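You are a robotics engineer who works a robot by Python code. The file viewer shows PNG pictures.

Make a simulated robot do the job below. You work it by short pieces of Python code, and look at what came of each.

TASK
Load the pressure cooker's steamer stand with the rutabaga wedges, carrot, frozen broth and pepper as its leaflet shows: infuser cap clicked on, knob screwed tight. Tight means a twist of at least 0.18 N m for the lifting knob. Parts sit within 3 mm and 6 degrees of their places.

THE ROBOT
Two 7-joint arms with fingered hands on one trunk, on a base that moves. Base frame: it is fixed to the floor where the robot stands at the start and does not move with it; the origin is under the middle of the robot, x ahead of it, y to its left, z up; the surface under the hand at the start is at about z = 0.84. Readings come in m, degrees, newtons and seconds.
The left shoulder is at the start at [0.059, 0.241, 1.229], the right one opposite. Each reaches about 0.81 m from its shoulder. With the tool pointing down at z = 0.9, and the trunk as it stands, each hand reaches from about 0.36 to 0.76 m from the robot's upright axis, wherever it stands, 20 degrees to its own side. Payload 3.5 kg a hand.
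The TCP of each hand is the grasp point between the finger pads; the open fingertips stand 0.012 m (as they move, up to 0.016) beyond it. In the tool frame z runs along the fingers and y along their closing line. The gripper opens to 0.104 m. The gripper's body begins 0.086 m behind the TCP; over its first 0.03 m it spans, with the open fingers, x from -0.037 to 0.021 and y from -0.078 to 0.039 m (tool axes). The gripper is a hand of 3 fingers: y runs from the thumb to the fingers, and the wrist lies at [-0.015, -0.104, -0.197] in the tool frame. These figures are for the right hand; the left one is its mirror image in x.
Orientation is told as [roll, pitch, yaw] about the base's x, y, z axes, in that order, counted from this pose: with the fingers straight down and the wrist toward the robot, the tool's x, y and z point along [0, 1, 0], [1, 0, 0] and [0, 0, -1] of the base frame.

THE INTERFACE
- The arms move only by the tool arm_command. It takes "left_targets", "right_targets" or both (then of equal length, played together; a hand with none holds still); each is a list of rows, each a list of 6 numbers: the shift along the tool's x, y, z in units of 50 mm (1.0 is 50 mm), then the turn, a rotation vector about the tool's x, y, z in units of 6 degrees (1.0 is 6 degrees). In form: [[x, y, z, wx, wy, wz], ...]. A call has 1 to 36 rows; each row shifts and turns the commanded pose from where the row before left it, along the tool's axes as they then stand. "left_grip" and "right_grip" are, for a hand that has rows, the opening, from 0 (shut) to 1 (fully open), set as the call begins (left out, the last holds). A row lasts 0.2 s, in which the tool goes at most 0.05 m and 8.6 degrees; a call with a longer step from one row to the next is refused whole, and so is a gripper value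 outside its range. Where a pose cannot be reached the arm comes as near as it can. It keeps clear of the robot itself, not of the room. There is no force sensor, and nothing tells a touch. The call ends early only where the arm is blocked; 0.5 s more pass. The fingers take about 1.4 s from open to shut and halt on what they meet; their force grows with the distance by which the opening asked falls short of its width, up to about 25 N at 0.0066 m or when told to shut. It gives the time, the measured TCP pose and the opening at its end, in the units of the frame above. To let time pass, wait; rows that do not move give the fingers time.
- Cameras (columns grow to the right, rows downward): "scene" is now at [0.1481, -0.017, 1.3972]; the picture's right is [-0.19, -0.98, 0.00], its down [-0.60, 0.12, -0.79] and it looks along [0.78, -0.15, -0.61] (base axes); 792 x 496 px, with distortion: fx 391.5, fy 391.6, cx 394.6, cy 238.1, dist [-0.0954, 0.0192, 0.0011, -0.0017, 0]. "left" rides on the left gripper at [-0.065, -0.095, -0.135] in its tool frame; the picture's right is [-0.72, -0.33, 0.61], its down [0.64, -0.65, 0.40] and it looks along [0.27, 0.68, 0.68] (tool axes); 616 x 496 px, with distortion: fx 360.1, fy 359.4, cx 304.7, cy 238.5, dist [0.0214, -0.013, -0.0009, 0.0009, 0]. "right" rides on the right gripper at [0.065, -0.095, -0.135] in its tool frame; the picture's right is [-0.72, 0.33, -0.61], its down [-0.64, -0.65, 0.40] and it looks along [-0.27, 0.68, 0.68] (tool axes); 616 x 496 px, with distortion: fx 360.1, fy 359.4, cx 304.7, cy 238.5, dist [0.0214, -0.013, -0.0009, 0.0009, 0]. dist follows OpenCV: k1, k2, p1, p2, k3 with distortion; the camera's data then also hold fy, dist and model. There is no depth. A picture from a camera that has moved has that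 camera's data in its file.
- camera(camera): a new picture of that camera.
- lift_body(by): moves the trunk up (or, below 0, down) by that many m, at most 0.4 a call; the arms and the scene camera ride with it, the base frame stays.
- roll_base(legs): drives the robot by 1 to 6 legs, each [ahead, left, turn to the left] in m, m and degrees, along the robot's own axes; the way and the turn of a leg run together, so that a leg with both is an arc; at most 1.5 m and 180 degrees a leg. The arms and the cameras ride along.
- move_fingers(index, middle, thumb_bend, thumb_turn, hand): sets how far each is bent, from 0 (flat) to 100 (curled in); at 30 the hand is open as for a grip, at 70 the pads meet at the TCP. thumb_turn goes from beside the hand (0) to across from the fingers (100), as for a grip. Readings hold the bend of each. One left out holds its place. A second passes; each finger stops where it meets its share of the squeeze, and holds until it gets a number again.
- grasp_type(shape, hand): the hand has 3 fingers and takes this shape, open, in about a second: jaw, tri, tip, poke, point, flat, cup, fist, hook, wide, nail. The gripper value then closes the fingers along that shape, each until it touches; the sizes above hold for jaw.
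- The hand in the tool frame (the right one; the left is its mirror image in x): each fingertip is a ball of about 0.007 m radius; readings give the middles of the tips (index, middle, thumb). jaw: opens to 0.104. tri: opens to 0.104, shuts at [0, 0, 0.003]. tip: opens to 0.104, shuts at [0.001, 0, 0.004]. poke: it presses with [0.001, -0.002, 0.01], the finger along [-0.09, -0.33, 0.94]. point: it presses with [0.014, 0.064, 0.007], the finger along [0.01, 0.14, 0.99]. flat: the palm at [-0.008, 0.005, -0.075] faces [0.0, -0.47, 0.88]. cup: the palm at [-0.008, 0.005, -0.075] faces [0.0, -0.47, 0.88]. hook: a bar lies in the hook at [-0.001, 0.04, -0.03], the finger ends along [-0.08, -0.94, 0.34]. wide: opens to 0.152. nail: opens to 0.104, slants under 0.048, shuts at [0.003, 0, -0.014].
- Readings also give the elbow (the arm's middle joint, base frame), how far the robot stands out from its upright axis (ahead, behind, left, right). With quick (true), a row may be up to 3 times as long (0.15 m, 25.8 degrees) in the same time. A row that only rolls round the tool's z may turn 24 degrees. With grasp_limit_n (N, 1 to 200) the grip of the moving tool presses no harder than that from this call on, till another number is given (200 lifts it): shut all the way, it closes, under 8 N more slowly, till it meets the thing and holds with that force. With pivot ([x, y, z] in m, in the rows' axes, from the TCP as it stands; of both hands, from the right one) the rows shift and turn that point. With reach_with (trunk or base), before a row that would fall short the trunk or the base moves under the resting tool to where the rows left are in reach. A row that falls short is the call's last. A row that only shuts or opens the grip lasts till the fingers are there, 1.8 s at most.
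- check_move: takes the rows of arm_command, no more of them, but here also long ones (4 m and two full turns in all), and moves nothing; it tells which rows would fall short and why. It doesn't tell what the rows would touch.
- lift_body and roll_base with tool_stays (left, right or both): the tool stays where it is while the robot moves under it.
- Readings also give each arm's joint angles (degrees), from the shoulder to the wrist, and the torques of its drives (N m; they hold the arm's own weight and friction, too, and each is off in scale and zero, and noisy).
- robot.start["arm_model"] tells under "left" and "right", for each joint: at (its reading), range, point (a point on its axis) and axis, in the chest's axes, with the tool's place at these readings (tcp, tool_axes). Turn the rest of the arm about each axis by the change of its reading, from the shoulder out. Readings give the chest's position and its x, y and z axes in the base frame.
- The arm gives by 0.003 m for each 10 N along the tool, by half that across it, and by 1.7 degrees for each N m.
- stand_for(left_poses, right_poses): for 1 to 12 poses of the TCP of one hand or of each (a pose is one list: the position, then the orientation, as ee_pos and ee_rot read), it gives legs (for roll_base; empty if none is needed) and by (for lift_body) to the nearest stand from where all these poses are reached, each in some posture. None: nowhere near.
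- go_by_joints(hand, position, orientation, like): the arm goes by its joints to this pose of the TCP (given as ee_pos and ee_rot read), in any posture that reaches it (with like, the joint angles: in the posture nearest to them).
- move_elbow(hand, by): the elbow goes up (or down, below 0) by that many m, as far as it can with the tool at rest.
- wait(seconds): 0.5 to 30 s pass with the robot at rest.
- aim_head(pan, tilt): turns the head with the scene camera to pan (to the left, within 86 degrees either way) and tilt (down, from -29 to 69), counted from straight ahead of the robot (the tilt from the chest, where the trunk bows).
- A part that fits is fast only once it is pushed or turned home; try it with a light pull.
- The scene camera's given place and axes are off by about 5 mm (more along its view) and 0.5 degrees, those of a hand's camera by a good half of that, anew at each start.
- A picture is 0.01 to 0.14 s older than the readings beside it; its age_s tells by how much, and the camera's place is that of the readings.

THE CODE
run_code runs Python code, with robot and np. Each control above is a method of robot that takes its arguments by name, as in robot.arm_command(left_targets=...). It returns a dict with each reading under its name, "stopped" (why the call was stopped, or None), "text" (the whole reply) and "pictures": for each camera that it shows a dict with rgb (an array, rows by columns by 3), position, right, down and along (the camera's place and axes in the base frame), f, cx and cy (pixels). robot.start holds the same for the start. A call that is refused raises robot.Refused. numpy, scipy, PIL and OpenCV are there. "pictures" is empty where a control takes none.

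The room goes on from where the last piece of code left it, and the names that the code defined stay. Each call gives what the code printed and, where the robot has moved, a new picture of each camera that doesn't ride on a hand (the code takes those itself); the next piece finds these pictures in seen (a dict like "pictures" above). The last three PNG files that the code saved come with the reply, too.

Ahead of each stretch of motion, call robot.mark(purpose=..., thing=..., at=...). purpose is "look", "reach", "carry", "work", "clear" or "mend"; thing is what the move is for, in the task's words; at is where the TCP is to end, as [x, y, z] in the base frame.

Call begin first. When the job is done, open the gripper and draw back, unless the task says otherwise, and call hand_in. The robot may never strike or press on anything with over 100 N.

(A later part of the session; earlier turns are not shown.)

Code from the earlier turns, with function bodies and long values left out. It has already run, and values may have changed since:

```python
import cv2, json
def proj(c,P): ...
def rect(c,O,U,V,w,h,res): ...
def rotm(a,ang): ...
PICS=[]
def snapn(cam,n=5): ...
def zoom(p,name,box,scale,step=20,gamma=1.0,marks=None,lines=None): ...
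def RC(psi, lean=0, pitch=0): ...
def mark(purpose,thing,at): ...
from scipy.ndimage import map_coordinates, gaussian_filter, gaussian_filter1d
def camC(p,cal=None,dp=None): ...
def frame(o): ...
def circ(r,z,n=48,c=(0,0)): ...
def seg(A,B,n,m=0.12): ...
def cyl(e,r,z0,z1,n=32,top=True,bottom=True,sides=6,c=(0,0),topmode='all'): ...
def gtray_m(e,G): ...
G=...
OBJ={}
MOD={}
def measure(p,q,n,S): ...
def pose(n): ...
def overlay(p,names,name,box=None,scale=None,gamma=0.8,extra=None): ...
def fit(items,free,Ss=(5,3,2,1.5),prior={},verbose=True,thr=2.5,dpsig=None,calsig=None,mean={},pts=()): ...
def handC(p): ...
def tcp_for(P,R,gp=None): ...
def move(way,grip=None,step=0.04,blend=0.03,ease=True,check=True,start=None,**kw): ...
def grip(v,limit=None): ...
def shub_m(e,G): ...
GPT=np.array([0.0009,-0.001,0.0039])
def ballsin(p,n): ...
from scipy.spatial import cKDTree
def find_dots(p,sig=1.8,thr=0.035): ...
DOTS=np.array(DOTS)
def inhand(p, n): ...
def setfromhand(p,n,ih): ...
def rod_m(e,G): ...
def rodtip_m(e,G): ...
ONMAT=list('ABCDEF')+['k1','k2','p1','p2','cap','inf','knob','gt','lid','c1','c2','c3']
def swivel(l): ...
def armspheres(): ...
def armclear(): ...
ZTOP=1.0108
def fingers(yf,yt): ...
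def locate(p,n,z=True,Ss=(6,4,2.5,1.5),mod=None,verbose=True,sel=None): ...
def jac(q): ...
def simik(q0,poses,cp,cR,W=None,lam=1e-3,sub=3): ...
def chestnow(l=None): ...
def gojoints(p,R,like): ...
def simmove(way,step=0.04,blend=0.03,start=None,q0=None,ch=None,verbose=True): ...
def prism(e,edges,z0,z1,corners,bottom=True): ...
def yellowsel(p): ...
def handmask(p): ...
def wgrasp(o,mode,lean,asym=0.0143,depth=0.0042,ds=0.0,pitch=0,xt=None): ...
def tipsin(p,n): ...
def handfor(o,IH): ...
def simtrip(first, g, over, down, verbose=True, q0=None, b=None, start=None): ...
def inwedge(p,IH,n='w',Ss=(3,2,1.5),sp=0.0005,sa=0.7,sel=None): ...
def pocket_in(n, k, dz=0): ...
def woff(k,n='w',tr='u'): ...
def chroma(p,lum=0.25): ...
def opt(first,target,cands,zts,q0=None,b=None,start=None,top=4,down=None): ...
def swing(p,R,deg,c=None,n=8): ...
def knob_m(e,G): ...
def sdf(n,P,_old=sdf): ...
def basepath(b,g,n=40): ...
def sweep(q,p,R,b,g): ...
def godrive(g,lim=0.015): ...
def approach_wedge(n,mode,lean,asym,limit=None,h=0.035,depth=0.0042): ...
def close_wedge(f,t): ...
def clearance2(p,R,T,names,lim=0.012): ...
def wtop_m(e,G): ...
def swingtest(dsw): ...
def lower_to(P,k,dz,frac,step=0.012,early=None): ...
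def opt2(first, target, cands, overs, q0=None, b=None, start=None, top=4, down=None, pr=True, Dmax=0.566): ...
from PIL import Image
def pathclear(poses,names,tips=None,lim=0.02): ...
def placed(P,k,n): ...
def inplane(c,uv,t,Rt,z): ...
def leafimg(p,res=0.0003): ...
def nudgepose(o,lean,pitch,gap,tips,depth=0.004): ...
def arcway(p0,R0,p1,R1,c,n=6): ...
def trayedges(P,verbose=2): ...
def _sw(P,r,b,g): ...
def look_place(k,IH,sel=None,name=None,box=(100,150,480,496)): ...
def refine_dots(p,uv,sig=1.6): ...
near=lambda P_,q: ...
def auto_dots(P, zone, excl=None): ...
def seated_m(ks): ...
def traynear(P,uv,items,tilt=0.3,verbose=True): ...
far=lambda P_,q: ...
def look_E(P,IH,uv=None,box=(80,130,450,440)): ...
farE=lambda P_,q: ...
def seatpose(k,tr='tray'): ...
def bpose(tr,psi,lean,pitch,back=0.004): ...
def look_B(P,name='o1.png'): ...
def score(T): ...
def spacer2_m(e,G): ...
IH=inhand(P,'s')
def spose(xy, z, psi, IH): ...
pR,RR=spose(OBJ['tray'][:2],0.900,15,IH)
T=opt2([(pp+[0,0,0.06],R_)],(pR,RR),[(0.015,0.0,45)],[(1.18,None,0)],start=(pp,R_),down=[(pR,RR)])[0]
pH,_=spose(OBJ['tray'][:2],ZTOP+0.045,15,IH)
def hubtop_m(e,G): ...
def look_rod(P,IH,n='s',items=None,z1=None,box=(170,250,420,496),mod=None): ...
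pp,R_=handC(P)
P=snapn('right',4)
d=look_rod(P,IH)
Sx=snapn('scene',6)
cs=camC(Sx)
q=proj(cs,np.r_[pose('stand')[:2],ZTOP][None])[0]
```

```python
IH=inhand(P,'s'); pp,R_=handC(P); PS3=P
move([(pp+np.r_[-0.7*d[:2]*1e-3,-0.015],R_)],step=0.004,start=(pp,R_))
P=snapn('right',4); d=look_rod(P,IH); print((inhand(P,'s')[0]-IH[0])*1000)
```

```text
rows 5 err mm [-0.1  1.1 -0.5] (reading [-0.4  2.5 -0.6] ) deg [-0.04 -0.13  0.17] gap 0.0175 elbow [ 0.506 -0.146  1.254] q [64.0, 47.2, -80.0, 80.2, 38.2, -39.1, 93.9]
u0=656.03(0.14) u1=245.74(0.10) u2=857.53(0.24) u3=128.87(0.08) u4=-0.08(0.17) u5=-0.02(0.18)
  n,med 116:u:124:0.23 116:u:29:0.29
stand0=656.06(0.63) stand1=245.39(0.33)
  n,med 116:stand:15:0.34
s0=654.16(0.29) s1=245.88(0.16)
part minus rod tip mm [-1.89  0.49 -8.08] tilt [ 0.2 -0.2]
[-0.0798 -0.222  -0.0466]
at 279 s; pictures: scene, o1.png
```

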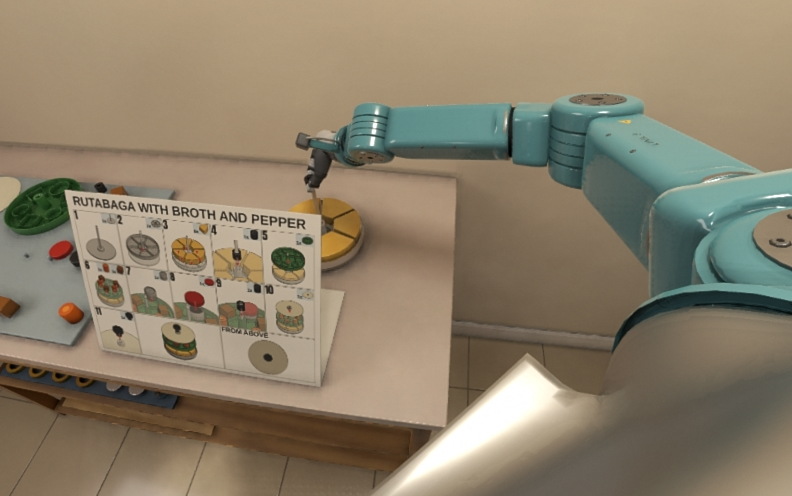

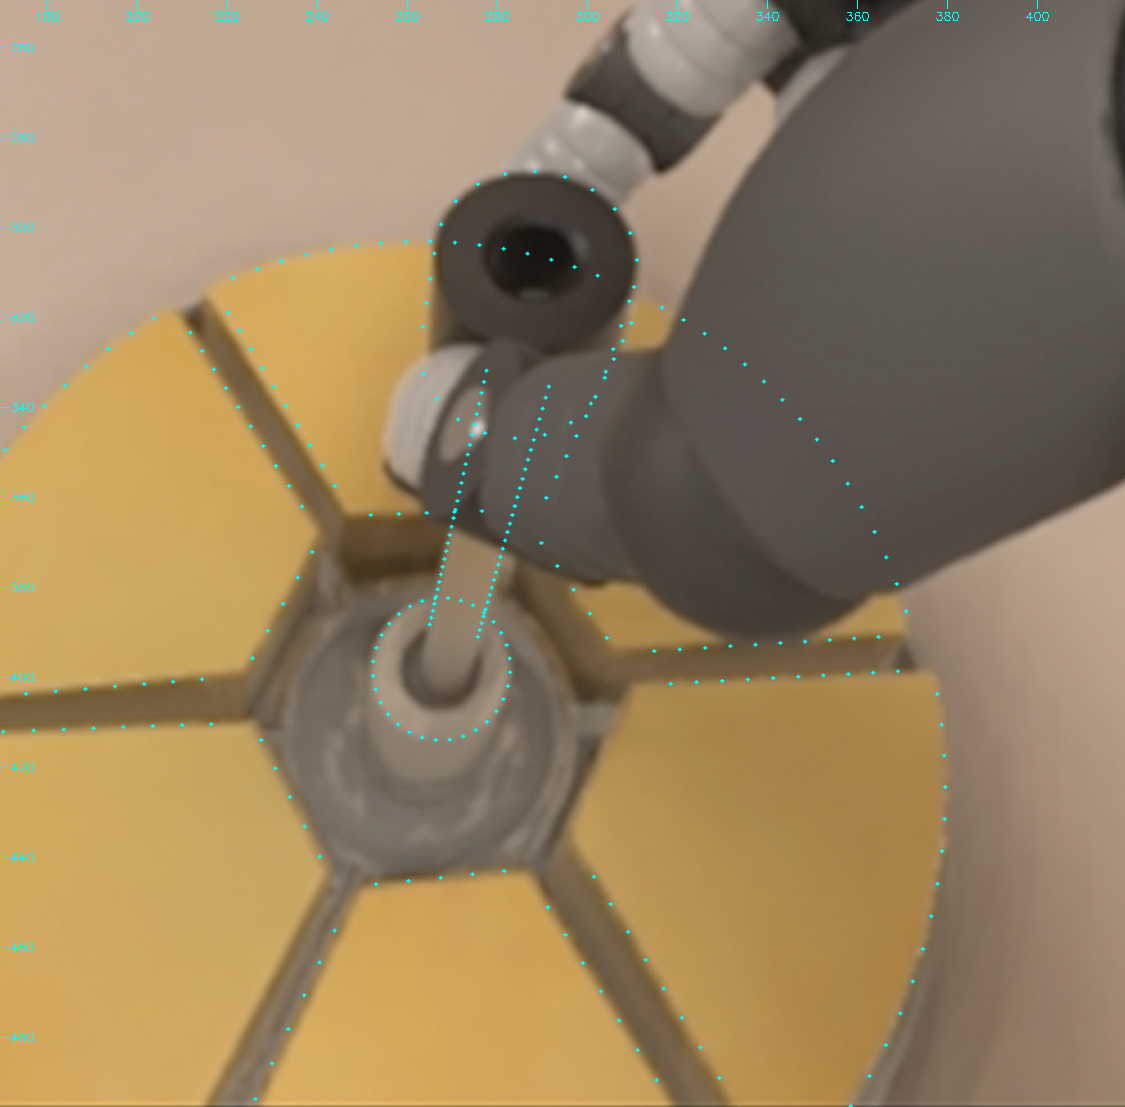

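```python
pp,R_=handC(P); dz=pose('u')[2]+0.0389+0.003-pose('s')[2]; print(dz)
a=simmove([(pp+np.r_[-0.5*d[:2]*1e-3,dz],R_)],step=0.015,start=(pp,R_)); print(pathclear(a['poses'],['rod']))
move([(pp+np.r_[-0.5*d[:2]*1e-3,-0.015],R_),(pp+np.r_[-0.5*d[:2]*1e-3,dz],R_)],step=0.015,start=(pp,R_))
P=snapn('right',4); setfromhand(P,'s',IH)
fit([(P,'u',seated_m([0,-1,-2,-3,-4,-5]))],[('u',i) for i in range(6)],Ss=(5,3,2,1.5),prior={('u',0):0.003,('u',1):0.003,('u',2):0.001,('u',3):1,('u',4):0.25,('u',5):0.25},mean={('u',2):0.8588,('u',4):0,('u',5):0})
print((pose('s')[:3]-pose('u')[:3])*1000)
overlay(P,['s',('u',seated_m([0,-1,-2,-3,-4,-5])),('u',hubtop_m)],'o1.png',box=(130,130,480,480),scale=3.3,gamma=0.7)
```

```text
-0.10218712323843526
sim q [ 55.  38. -81.  62.  30. -26.  97.] err 0.0000 margin 59 (j4) leaf 0.040 wall 0.180 q2max 47 dq 3 elb [ 0.48 -0.12  1.21]
[(3.3, ('index', 'rod')), (5.5, ('thumb', 'rod')), (14.3, ('middle', 'rod'))]
rows 8 err mm [-2.  -2.2  2. ] (reading [ 0.2 -1.4  0.7] ) deg [-0.03  0.05 -0.02] gap 0.0184 elbow [ 0.482 -0.118  1.206] q [55.3, 38.3, -80.8, 62.7, 30.3, -26.0, 97.0]
u0=654.65(0.10) u1=244.94(0.08) u2=857.93(0.14) u3=128.83(0.06) u4=-0.12(0.12) u5=0.10(0.13)
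  n,med 117:u:142:0.37
[-1.3603 -1.3914 43.4874]
at 280 s; pictures: scene, o1.png
```

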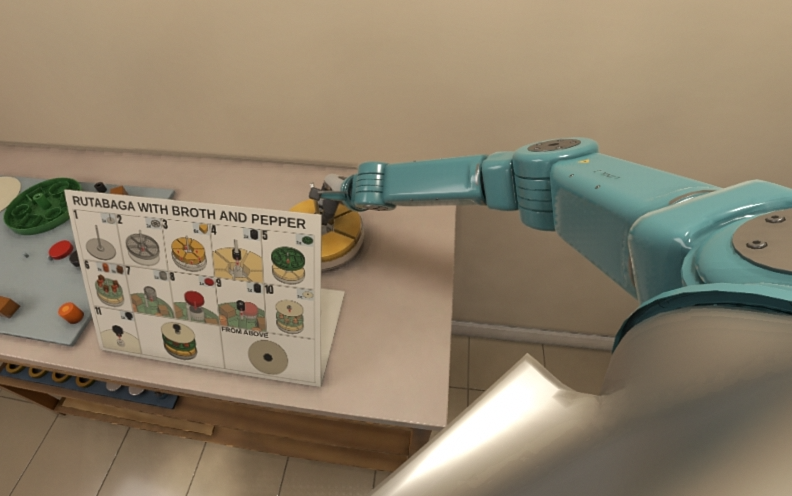

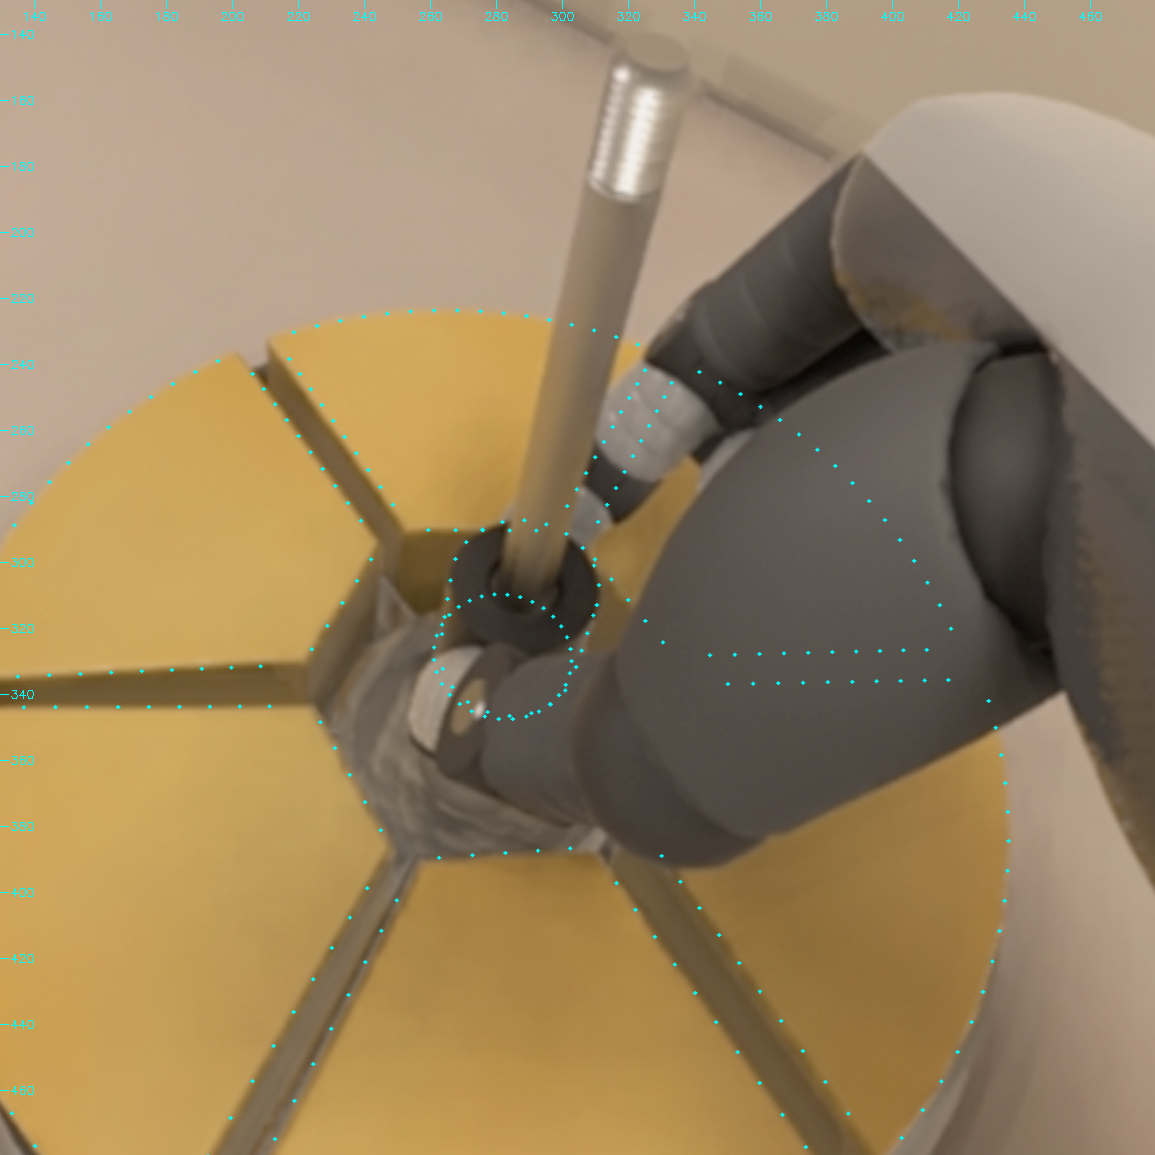

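```python
pp,R_=handC(P); mark('clear','black spacer',pp)
grip(0.42)
P=snapn('right',4)
fit([(P,'u',seated_m([0,-1,-2,-3,-4,-5]))],[('u',i) for i in range(6)],Ss=(5,3,2,1.5),prior={('u',0):0.003,('u',1):0.003,('u',2):0.001,('u',3):1,('u',4):0.25,('u',5):0.25},mean={('u',2):0.8588,('u',4):0,('u',5):0})
o=pose('u'); OBJ['s']=[o[0],o[1],o[2]+0.0389,0,0,0]
overlay(P,['s',('u',seated_m([0,-1,-2,-3,-4,-5]))],'o1.png',box=(200,230,380,400),scale=6,gamma=0.6); PS5=P
ONMAT.remove('p1')
```

```text
gap 0.0429 bend [53.0, 93.0, 54.0, 100.0] tips [[0.0001, 0.0279, 0.0041], [-0.0085, -0.0031, -0.0483], [-0.0008, -0.03, 0.0032]]
u0=654.71(0.10) u1=244.94(0.08) u2=857.90(0.14) u3=128.86(0.06) u4=-0.16(0.11) u5=0.10(0.13)
  n,med 118:u:137:0.40
at 282 s; pictures: scene, o1.png
```

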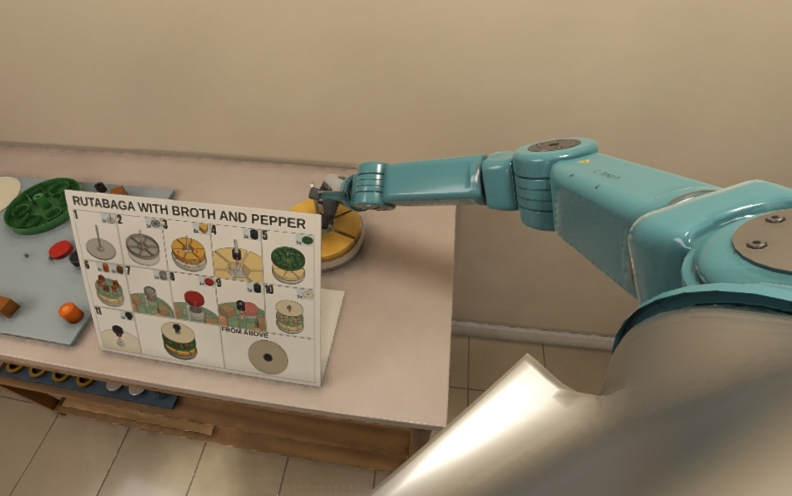

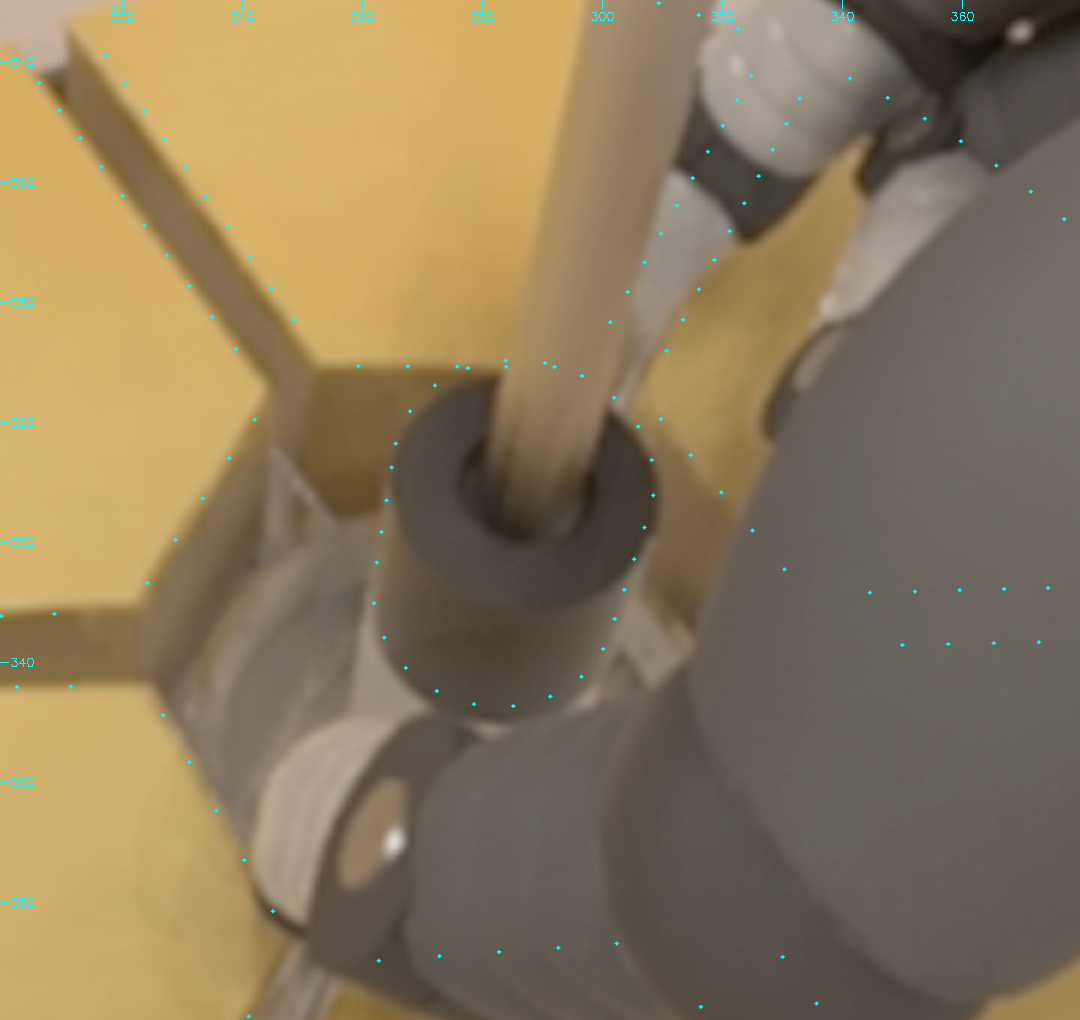

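```python
ctr=np.r_[pose('gt')[:2],0.86]; L=[]
for p in PICS:
    c=camC(p); d=ctr-c['position']; q=proj(c,ctr[None])[0]; h,w=p['rgb'].shape[:2]
    if d@c['along']>0.1 and 30<q[0]<w-30 and 30<q[1]<h-30 and np.linalg.norm(d)<0.62 and handmask(p)[int(q[1]),int(q[0])]==0: L.append(p); print(p.get('id'),p['cam'],c['position'].round(2),np.linalg.norm(d).round(2),q.round(0))
byid={p.get('id'):p for p in PICS}
```

```text
21 right [0.59 0.73 1.23] 0.44 [202. 305.]
53 right [0.36 0.76 1.06] 0.41 [134.  74.]
54 right [0.36 0.76 1.03] 0.4 [115.  32.]
55 right [0.35 0.76 1.03] 0.4 [118.  38.]
95 right [0.37 0.94 1.04] 0.34 [150.  49.]
98 right [0.34 0.77 1.32] 0.59 [241. 245.]
109 right [0.42 0.87 1.05] 0.31 [289. 178.]
110 right [0.42 0.87 1.02] 0.3 [300. 145.]
111 right [0.42 0.87 1.02] 0.3 [299. 145.]
112 right [0.42 0.87 1.05] 0.31 [293. 179.]
at 282 s; pictures: none, as the robot has not moved
```

```python
def topview(p,ctr,z,half=0.1,res=0.0002,gamma=0.6):
    c=dict(camC(p,dp=p.get('dp'))); c['rgb']=p['rgb']
    im=rect(c,[ctr[0]+half,ctr[1]+half,z],[0,-1,0],[-1,0,0],2*half,2*half,res)   # up = +u, left = +v
    im=(255*(im/255.)**gamma).astype(np.uint8).copy()
    for k in range(-int(half*1000)//20*20,int(half*1000)+1,20):
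        x=int((half-k*1e-3)/res); cv2.putText(im,str(k),(x-12,14),0,0.45,(0,255,255),1); cv2.putText(im,str(k),(2,x+4),0,0.45,(0,255,255),1); cv2.line(im,(x,16),(x,24),(0,255,255),1); cv2.line(im,(36,x),(44,x),(0,255,255),1)
    return im
zoom(byid[109],'z1.png',(170,100,420,280),5.2,gamma=0.6)
Image.fromarray(topview(byid[21],pose('gt'),0.8515+0.015)).save('z2.png')
Image.fromarray(topview(byid[109],pose('gt'),0.8515+0.015)).save('z3.png')
```

```text
at 282 s; pictures: z1.png, z2.png, z3.png
```

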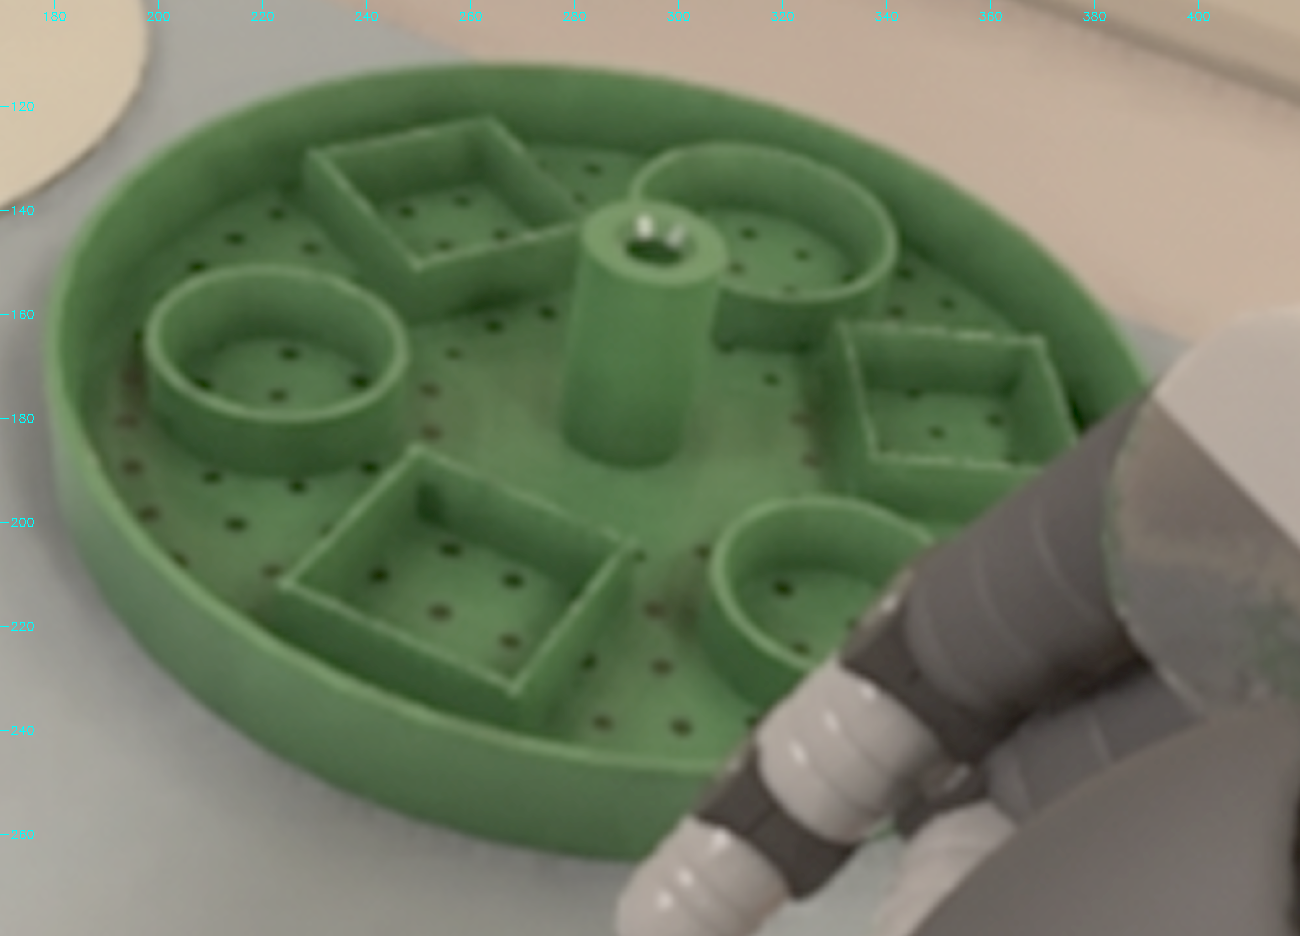

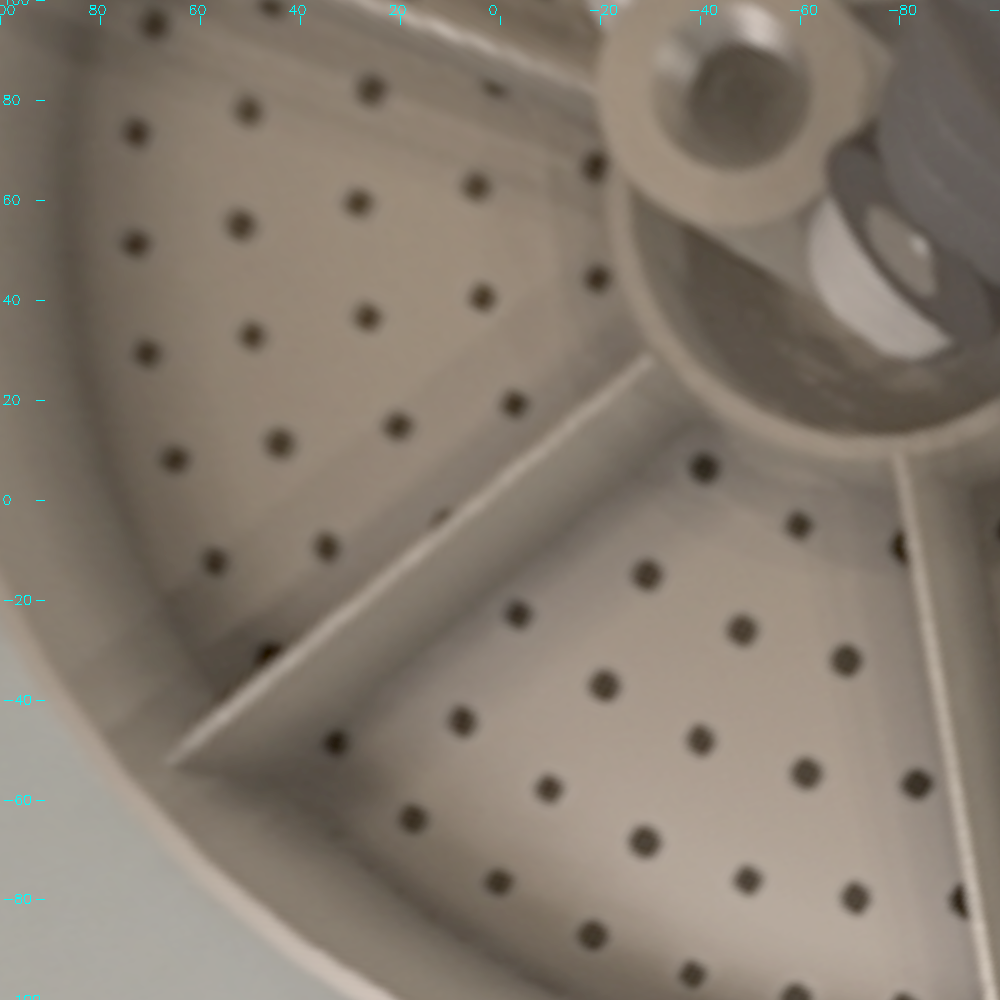

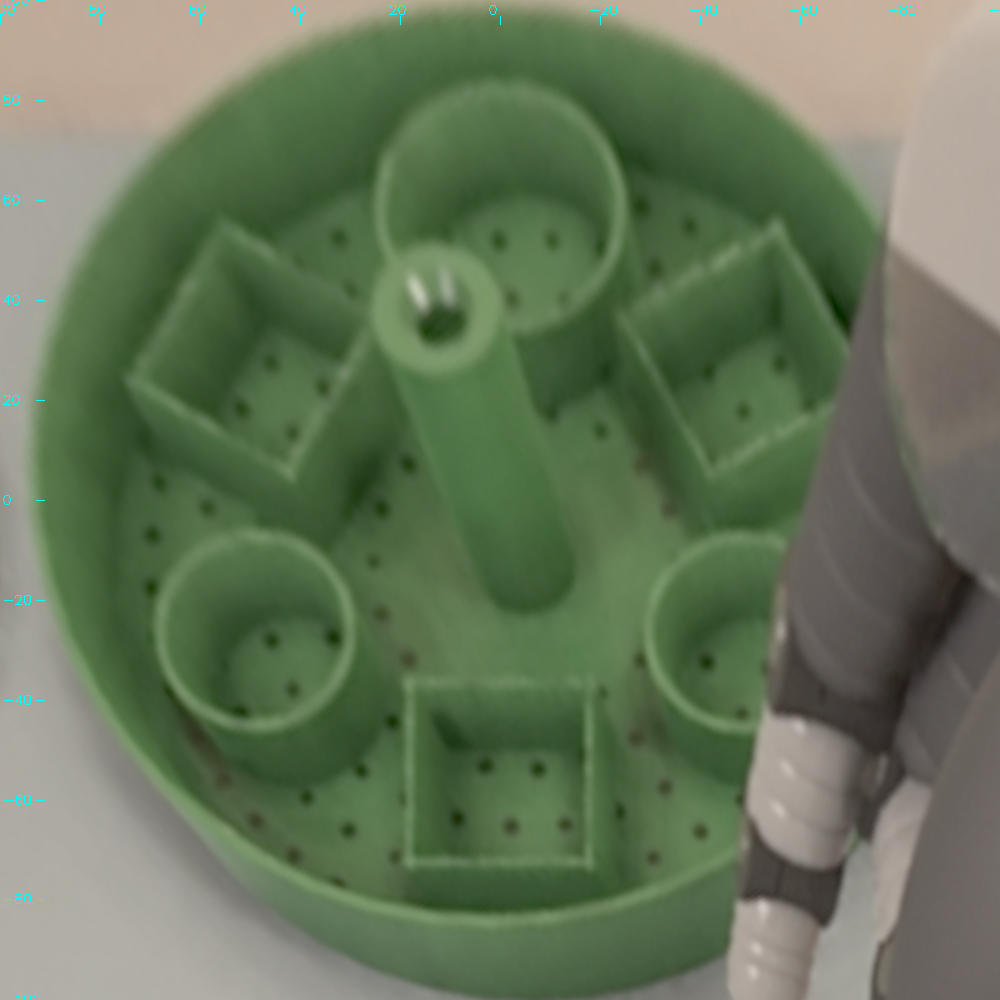

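```python
print(len(DOTS),np.unique(np.hypot(DOTS[:,0],DOTS[:,1]).round(4),return_counts=True),DOTS[:,2].mean())
MOD['g']=gtray_m
p=byid[109]; OBJ['g']=[0.6605,0.9525,0.8515,0,0,0]
fit([(p,'g')],[('g',0),('g',1)],Ss=(5,3,2))
c=camC(p); d=find_dots(p,1.1,0.03); d=d[(d[:,0]>185)&(d[:,0]<385)&(d[:,1]>120)&(d[:,1]<250)]
best=[]
for y in np.arange(0,360,0.5):
    o=pose('g').copy(); o[3]=y; t,R=frame(o); dd,_=cKDTree(proj(c,DOTS@R.T+t)).query(d); best.append((np.exp(-0.5*(dd/1.5)**2).sum(),y))
print(len(d),sorted(best)[::-1][:8])
```

```text
157 (array([0.032, 0.044, 0.056, 0.068, 0.079]), array([18, 25, 31, 38, 45])) 0.0029999999999999996
g0=660.85(0.16) g1=952.49(0.22)
  n,med 109:g:45:0.38
97 [(np.float64(34.018885056826676), np.float64(177.0)), (np.float64(33.12507873004744), np.float64(176.5)), (np.float64(32.89269717734879), np.float64(177.5)), (np.float64(30.962940206796745), np.float64(73.0)), (np.float64(30.722467102562135), np.float64(16.5)), (np.float64(30.663854532958617), np.float64(176.0)), (np.float64(30.64978683531795), np.float64(233.5)), (np.float64(30.377359722375456), np.float64(234.0))]
at 282 s; pictures: none, as the robot has not moved
```

```python
_measure0=measure
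def measure(p,q,n,S):
    if 'ridge' not in p: return _measure0(p,q,n,S)
    im=p['lum']; o=np.arange(-S-3,S+3.01,0.25); t=np.c_[-n[:,1],n[:,0]]; prof=0
    for k in(-1,0,1):
        pts=q[:,None]+o[None,:,None]*n[:,None]+k*t[:,None]; prof=prof+map_coordinates(im,[pts[...,1],pts[...,0]],order=1,mode='nearest')/3
    s=p['ridge']; g=-gaussian_filter1d(prof,4*s,axis=1,order=2,mode='nearest')*16*s*s*3
    pk=np.zeros_like(g,bool); pk[:,12:-12]=((g[:,1:-1]>=g[:,:-2])&(g[:,1:-1]>g[:,2:])&(g[:,1:-1]>0))[:,11:-11]
    sc=np.where(pk,np.sqrt(np.maximum(g,0))*np.exp(-0.5*(o/(S*0.9))**2),0); i=sc.argmax(1).clip(1,len(o)-2); r=np.arange(len(q))
    a,b,c=g[r,i-1],g[r,i],g[r,i+1]; d=np.clip(0.5*(a-c)/np.minimum(a-2*b+c,-1e-6),-1,1)
    return o[i]+d*0.25,np.where(sc.max(1)>0,b,0)
def ridge(p,s=1.0,green=True):
    q=dict(p); rgb=p['rgb'].astype(np.float32); q['lum']=np.sqrt(rgb.mean(2)+10)*16; q['ridge']=s; q['dp']=p.setdefault('dp',np.zeros(6)); q['id']='%sr'%p.get('id'); m=handmask(p).copy()
    if green:
        b=gaussian_filter(rgb,(1,1,0)); ng=(b[...,1]-b[...,0])/(b.sum(2)+30)<0.02; m|=cv2.dilate(ng.astype(np.uint8),np.ones((3,3),np.uint8))
    q['mask']=m; return q
G.update(gq_c=0.0565,gq_a=0.0355,gq_h=0.016,gs_c=0.0565,gs_r=0.0193,gs_h=0.016,gl_c=0.0565,gl_r=0.0243,gl_h=0.016,gh_r=0.011,gh_h=0.041,gr_r=0.089,gr_h=0.0198)
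GK={0:'L',1:'Q',2:'S',3:'Q',4:'S',5:'Q'}
def gpock_m(e,G,ks=range(6),rim=True):
    out=[]
    for k in ks:
        Rz=rotm([0,0,1],np.radians(60*k))
        if GK[k]=='Q':
            a=G['gq_a']/2; C=np.array([[-a,-a],[a,-a],[a,a],[-a,a]])+[G['gq_c'],0]
            for i in range(4):
                P_,T_=seg(np.r_[C[i],G['gq_h']],np.r_[C[(i+1)%4],G['gq_h']],6,0.15); out.append((P_@Rz.T,T_@Rz.T,np.ones(6,bool)))
        else:
            s='gl' if GK[k]=='L' else 'gs'; P_,T_,N_=circ(G[s+'_r'],G[s+'_h'],24,(G[s+'_c'],0)); out.append((P_@Rz.T,T_@Rz.T,np.ones(24,bool)))
    res=[]
    for P_,T_,v in out:   # hide what is behind the hub
        d=e-P_; s=np.clip(-(P_[:,:2]*d[:,:2]).sum(1)/((d[:,:2]**2).sum(1)+1e-12),0,1); Q=P_+d*s[:,None]; sz=np.clip((0.043-P_[:,2])/d[:,2],0,1); s=np.minimum(s,sz); Q=P_+d*s[:,None]
        res.append((P_,T_,v&(np.hypot(Q[:,0],Q[:,1])>0.014)))
    return res
def ghub_m(e,G): return cyl(e,G['gh_r'],0.006,G['gh_h'],24,bottom=False,sides=6)
ps=[byid[i] for i in(109,110,95,53)]; items=[]; free=['gq_c','gq_a','gq_h','gs_c','gs_r','gs_h','gl_c','gl_r','gl_h','gh_r','gh_h','g_R','g_h']
for i,p in enumerate(ps):
    n='g%d'%i; OBJ[n]=[0.6605,0.9525,0.8515,0,0,0]; MOD[n]=gtray_m
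    fit([(p,n)],[(n,0),(n,1)],Ss=(5,3,2),verbose=False)
    items+=[(p,n),(ridge(p,0.9),n,gpock_m),(p,n,ghub_m)]; free+=[(n,0),(n,1),(n,3)]
fit(items,free,Ss=(3,2,1.5,1.2),prior={k:0.002 for k in free if isinstance(k,str)})
overlay(ps[1],['g1',('g1',gpock_m),('g1',ghub_m)],'o1.png')
```

```text
gq_c=55.63(0.09) gq_a=35.44(0.10) gq_h=17.35(0.20) gs_c=55.76(0.10) gs_r=18.76(0.06) gs_h=17.43(0.20) gl_c=55.73(0.62) gl_r=23.49(0.13) gl_h=17.37(0.35) gh_r=11.12(0.06) gh_h=41.37(0.18) g_R=87.97(0.26) g_h=21.45(0.30) g00=659.66(0.27) g01=952.04(0.11) g03=-0.15(0.09) g10=659.03(0.32) g11=953.09(0.13) g13=-0.24(0.09) g20=659.22(0.32) g21=952.13(0.07) g23=-0.27(0.10) g30=660.30(0.31) g31=951.01(0.19) g33=-0.24(0.11)
  n,med 109:g0:45:0.09 109r:g0:118:0.11 109:g0:35:0.11 110:g1:48:0.22 110r:g1:127:0.13 110:g1:32:0.18 95:g2:37:0.32 95r:g2:96:0.11 95:g2:32:0.15 53:g3:60:0.26 53r:g3:131:0.15 53:g3:35:0.17
at 282 s; pictures: o1.png
```

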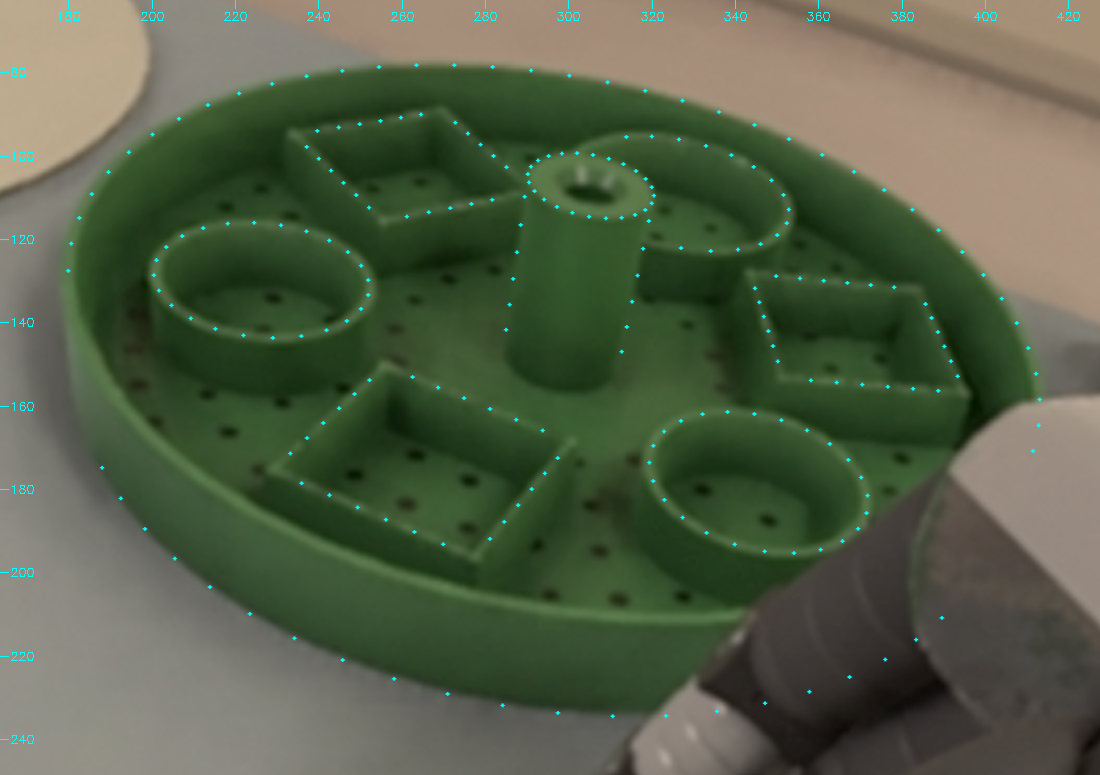

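```python
OBJ['gt']=[0.6597,0.9523,np.nan,-0.2]; OBJ['tray']=[0.6550,0.2452,0.8588,128.8,0,0]
for n,k in (('B',0),('A',-1),('F',-2),('C',-3),('E',-4),('D',-5)): OBJ[n]=seatpose(k)
pp,R_=handC(PS5); ex=R_[:,0]*[1,1,0]; ex/=np.linalg.norm(ex)
first=[(pp+[0,0,0.012]-0.014*ex,R_),(pp+[0,0,0.05]-0.03*ex,R_),(pp+[0,0,0.15]-0.03*ex,R_)]
HELD=[0.03]
for psi in (64,55,4,-26):
    RS=RC(psi,30); pS=tcp_for(np.r_[pose('gt')[:2],G['zm']+0.032],RS,GPT)
    print(psi); oS=opt2(first,(pS,RS),[(u,v,h) for u in(0.02,) for v in(0.7,0.8,0.9,1.0) for h in(30,45,60,72)],[(1.18,None,0),(1.18,20,30)],start=(pp,R_),top=3)
```

```text
64
-36.40 g [ 0.02  0.9  60.  ] over (1.18, None, 0) m 0 leaf -1.000 wall 0.106 rod 0.142 err 0.0001 q2 99 dq 24 q [ 27.  64. -63.  40. 163. -52. -70.]
-37.84 g [ 0.02  0.9  72.  ] over (1.18, 20, 30) m 7 leaf -1.000 wall 0.123 rod 0.145 err 0.0000 q2 139 dq 27 q [  4.  76. -66.  47.  20.  53.  92.]
-42.27 g [ 0.02  0.9  60.  ] over (1.18, 20, 30) m 3 leaf -1.000 wall 0.123 rod 0.142 err 0.1285 q2 115 dq 20 q [  91.   93. -130.   86.  161.  -33.  -56.]
55
-35.95 g [ 0.02  0.8  60.  ] over (1.18, None, 0) m 0 leaf -1.000 wall 0.123 rod 0.145 err 0.0000 q2 90 dq 16 q [ 40.  61. -76.  48. 164. -34. -57.]
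-36.15 g [ 0.02  0.7  72.  ] over (1.18, None, 0) m 0 leaf -1.000 wall 0.087 rod 0.160 err 0.0000 q2 95 dq 17 q [ 30.  64. -65.  48. 164. -29. -53.]
-36.29 g [ 0.02  0.8  60.  ] over (1.18, 20, 30) m 0 leaf -1.000 wall 0.132 rod 0.145 err 0.0000 q2 97 dq 25 q [ 40.  61. -76.  48. 164. -34. -57.]
4
1.15 g [ 0.02  0.8  30.  ] over (1.18, None, 0) m 47 leaf 0.044 wall 0.174 rod 0.157 err 0.0001 q2 54 dq 9 q [ 55.  25. -83.  51.  26. -24.  99.]
1.12 g [ 0.02  0.9  30.  ] over (1.18, None, 0) m 42 leaf 0.044 wall 0.174 rod 0.141 err 0.0000 q2 60 dq 8 q [ 49.  42. -80.  67.  23. -22. 101.]
1.11 g [ 0.02  0.8  45.  ] over (1.18, None, 0) m 37 leaf 0.036 wall 0.174 rod 0.139 err 0.0001 q2 68 dq 7 q [ 47.  49. -80.  73.  10. -30. 123.]
-26
1.09 g [ 0.02  0.9  30.  ] over (1.18, None, 0) m 30 leaf 0.044 wall 0.174 rod 0.141 err 0.0000 q2 55 dq 11 q [ 51.  36. -85.  73.   8. -53. 139.]
1.08 g [ 0.02  0.7  45.  ] over (1.18, 20, 30) m 29 leaf 0.044 wall 0.174 rod 0.139 err 0.0000 q2 55 dq 11 q [ 56.  21. -85.  50.  14. -57. 143.]
1.08 g [ 0.02  0.8  30.  ] over (1.18, None, 0) m 27 leaf 0.044 wall 0.174 rod 0.157 err 0.0000 q2 54 dq 10 q [ 56.  17. -86.  52.  11. -52. 136.]
at 282 s; pictures: none, as the robot has not moved
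```

```python
RS=RC(4,30); pS=tcp_for(np.r_[pose('gt')[:2],G['zm']+0.032],RS,GPT)
T=opt2(first,(pS,RS),[(0.015,0.84,32)],[(1.18,None,0)],start=(pp,R_))[0]
print(pathclear(T['a']['poses'][1:],['rod']))
mark('clear','black spacer',T['way'][-1][0])
move(T['way'],step=0.04,blend=0.02,start=(pp,R_))
mark('reach','green tray',pS)
godrive(T['g'])
a=simmove([(pS,RS)],step=0.045)
move([(pS+[0,0,0.12],RS),(pS+[0,0,0.035],RS)],step=0.045,grasp_limit_n=12)
P=snapn('right',4); OBJ['g']=list(pose('gt'))+[0,0]; PG0=P
def look_g(P,n='g',free=(0,1,2,3),Ss=(5,3,2,1.5),prior={},mean={},rim=True,hub=True,ks=range(6),sel=None,verbose=True,s=1.2):
    items=[(ridge(P,s),n,lambda e,G:gpock_m(e,G,ks),sel)]+([(P,n,gtray_m,sel)] if rim else [])+([(P,n,ghub_m,sel)] if hub else [])
    pr={(n,2):0.001,(n,3):3,(n,4):1,(n,5):1}; pr.update(prior)
    fit(items,[(n,i) for i in free],Ss=Ss,prior=pr,mean=mean,verbose=verbose)
look_g(P)
overlay(P,['g',('g',gpock_m),('g',ghub_m)],'o1.png',box=(90,180,480,496),scale=3.2,gamma=0.6)
```

```text
1.15 g [ 0.015  0.84  32.   ] over (1.18, None, 0) m 47 leaf 0.044 wall 0.174 rod 0.141 err 0.0000 q2 55 dq 8 q [ 52.  35. -81.  60.  23. -24. 102.]
[(19.0, ('index', 'rod'))]
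rows 9 err mm [ 3.1 -0.5 -1.3] (reading [ 2.5  0.6 -0.5] ) deg [-0.21  0.11 -0.23] gap 0.0436 elbow [ 0.522 -0.158  1.324] q [81.7, 52.3, -77.4, 95.1, 54.1, -58.7, 87.4]
sweep clearance leaf, wall, rod [0.117 0.175 0.14 ]
base [ 0.031  0.822 30.   ]
sim q [ 53.  32. -82.  62.  21. -27. 104.] err 0.0000 margin 48 (j4) leaf 0.034 wall 0.155 q2max 52 dq 8 elb [0.43 0.62 1.19]
rows 7 err mm [-1.9  0.7 -1.3] (reading [-1.6  1.4 -1. ] ) deg [ 0.13  0.09 -0.15] gap 0.0436 elbow [0.444 0.608 1.196] q [55.1, 35.3, -81.1, 70.1, 23.8, -32.7, 102.0]
g0=660.58(0.07) g1=953.86(0.06) g2=850.53(0.16) g3=-0.33(0.06)
  n,med 119r:g:98:0.21 119:g:32:0.95 119:g:23:0.32
at 291 s; pictures: scene, o1.png
```

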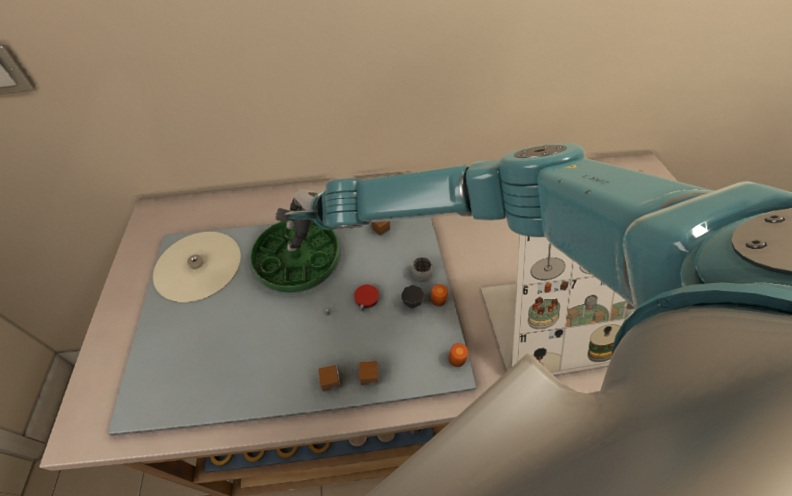

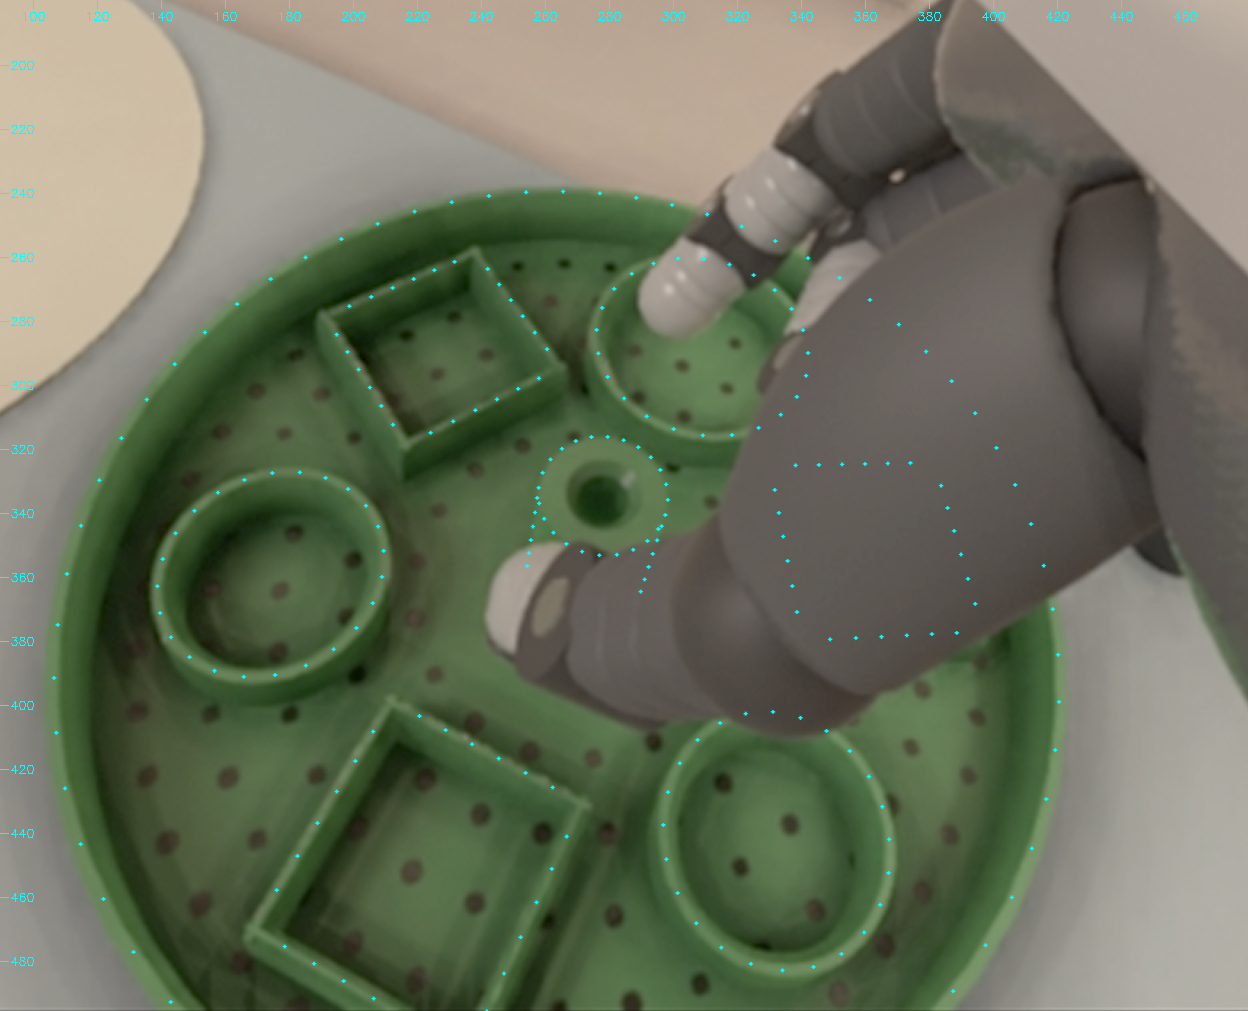

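```python
ps=[byid[109],byid[110],byid[95],byid[53],PG0]; items=[]; free=['gq_c','gq_a','gq_h','gs_c','gs_r','gs_h','gl_c','gl_r','gl_h','gh_r','gh_h','g_R','g_h']; pri={k:0.003 for k in free}; mean={}
OBJ['g4']=list(OBJ['g']); MOD['g4']=gtray_m
for i,p in enumerate(ps):
    n='g%d'%i; items+=[(p,n),(ridge(p,0.9 if i<4 else 1.2),n,gpock_m),(p,n,ghub_m)]; free+=[(n,0),(n,1),(n,2),(n,3)]; pri[(n,2)]=0.0008; mean[(n,2)]=0.8515
fit(items,free,Ss=(3,2,1.5,1.2),prior=pri,mean=mean)
OBJ['g']=list(OBJ['g4'])
pS=tcp_for(pose('g')[:3]+[0,0,G['gh_h']-0.009],RS,GPT)
move([(pS+[0,0,0.014],RS),(pS,RS)],step=0.014,start=handC(P))
P=snapn('right',4); look_g(P); ballsin(P,'g'); PG1=P
overlay(P,['g',('g',gpock_m),('g',ghub_m)],'o1.png',box=(70,170,480,496),scale=3.1,gamma=0.6)
```

```text
gq_c=55.45(0.12) gq_a=35.26(0.10) gq_h=18.05(0.15) gs_c=55.52(0.12) gs_r=18.70(0.05) gs_h=18.13(0.15) gl_c=55.30(0.29) gl_r=23.48(0.11) gl_h=18.15(0.23) gh_r=11.03(0.06) gh_h=41.94(0.16) g_R=86.85(0.20) g_h=22.61(0.20) g00=658.67(0.50) g01=951.70(0.19) g02=851.56(0.39) g03=-0.14(0.09) g10=658.86(0.49) g11=953.06(0.18) g12=850.89(0.33) g13=-0.23(0.09) g20=657.45(0.58) g21=952.08(0.07) g22=851.92(0.38) g23=-0.26(0.09) g30=658.16(0.63) g31=949.73(0.39) g32=852.17(0.41) g33=-0.24(0.11) g40=660.15(0.21) g41=953.76(0.07) g42=850.84(0.42) g43=-0.31(0.06)
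  n,med 109:g0:42:0.13 109r:g0:118:0.10 109:g0:35:0.11 110:g1:47:0.11 110r:g1:128:0.10 110:g1:34:0.15 95:g2:35:0.16 95r:g2:96:0.11 95:g2:30:0.16 53:g3:59:0.18 53r:g3:131:0.12 53:g3:36:0.20 119:g4:35:0.18 119r:g4:97:0.13 119:g4:22:0.30
rows 4 err mm [ 0.8 -1.5  1.1] (reading [ 2.1 -0.1  2.2] ) deg [-0.05 -0.02 -0.23] gap 0.0436 elbow [0.435 0.627 1.189] q [53.6, 31.2, -82.7, 61.3, 21.7, -27.1, 103.8]
g0=660.43(0.05) g1=952.14(0.04) g2=849.90(0.09) g3=-0.30(0.05)
  n,med 120r:g:93:0.21 120:g:35:0.30 120:g:35:0.18
  index s,y,h [-0.1 29.5 35.3]
  middle s,y,h [-34.1  -1.5  75.5]
  thumb s,y,h [ -1.7 -28.4  34.7]
at 292 s; pictures: scene, o1.png
```

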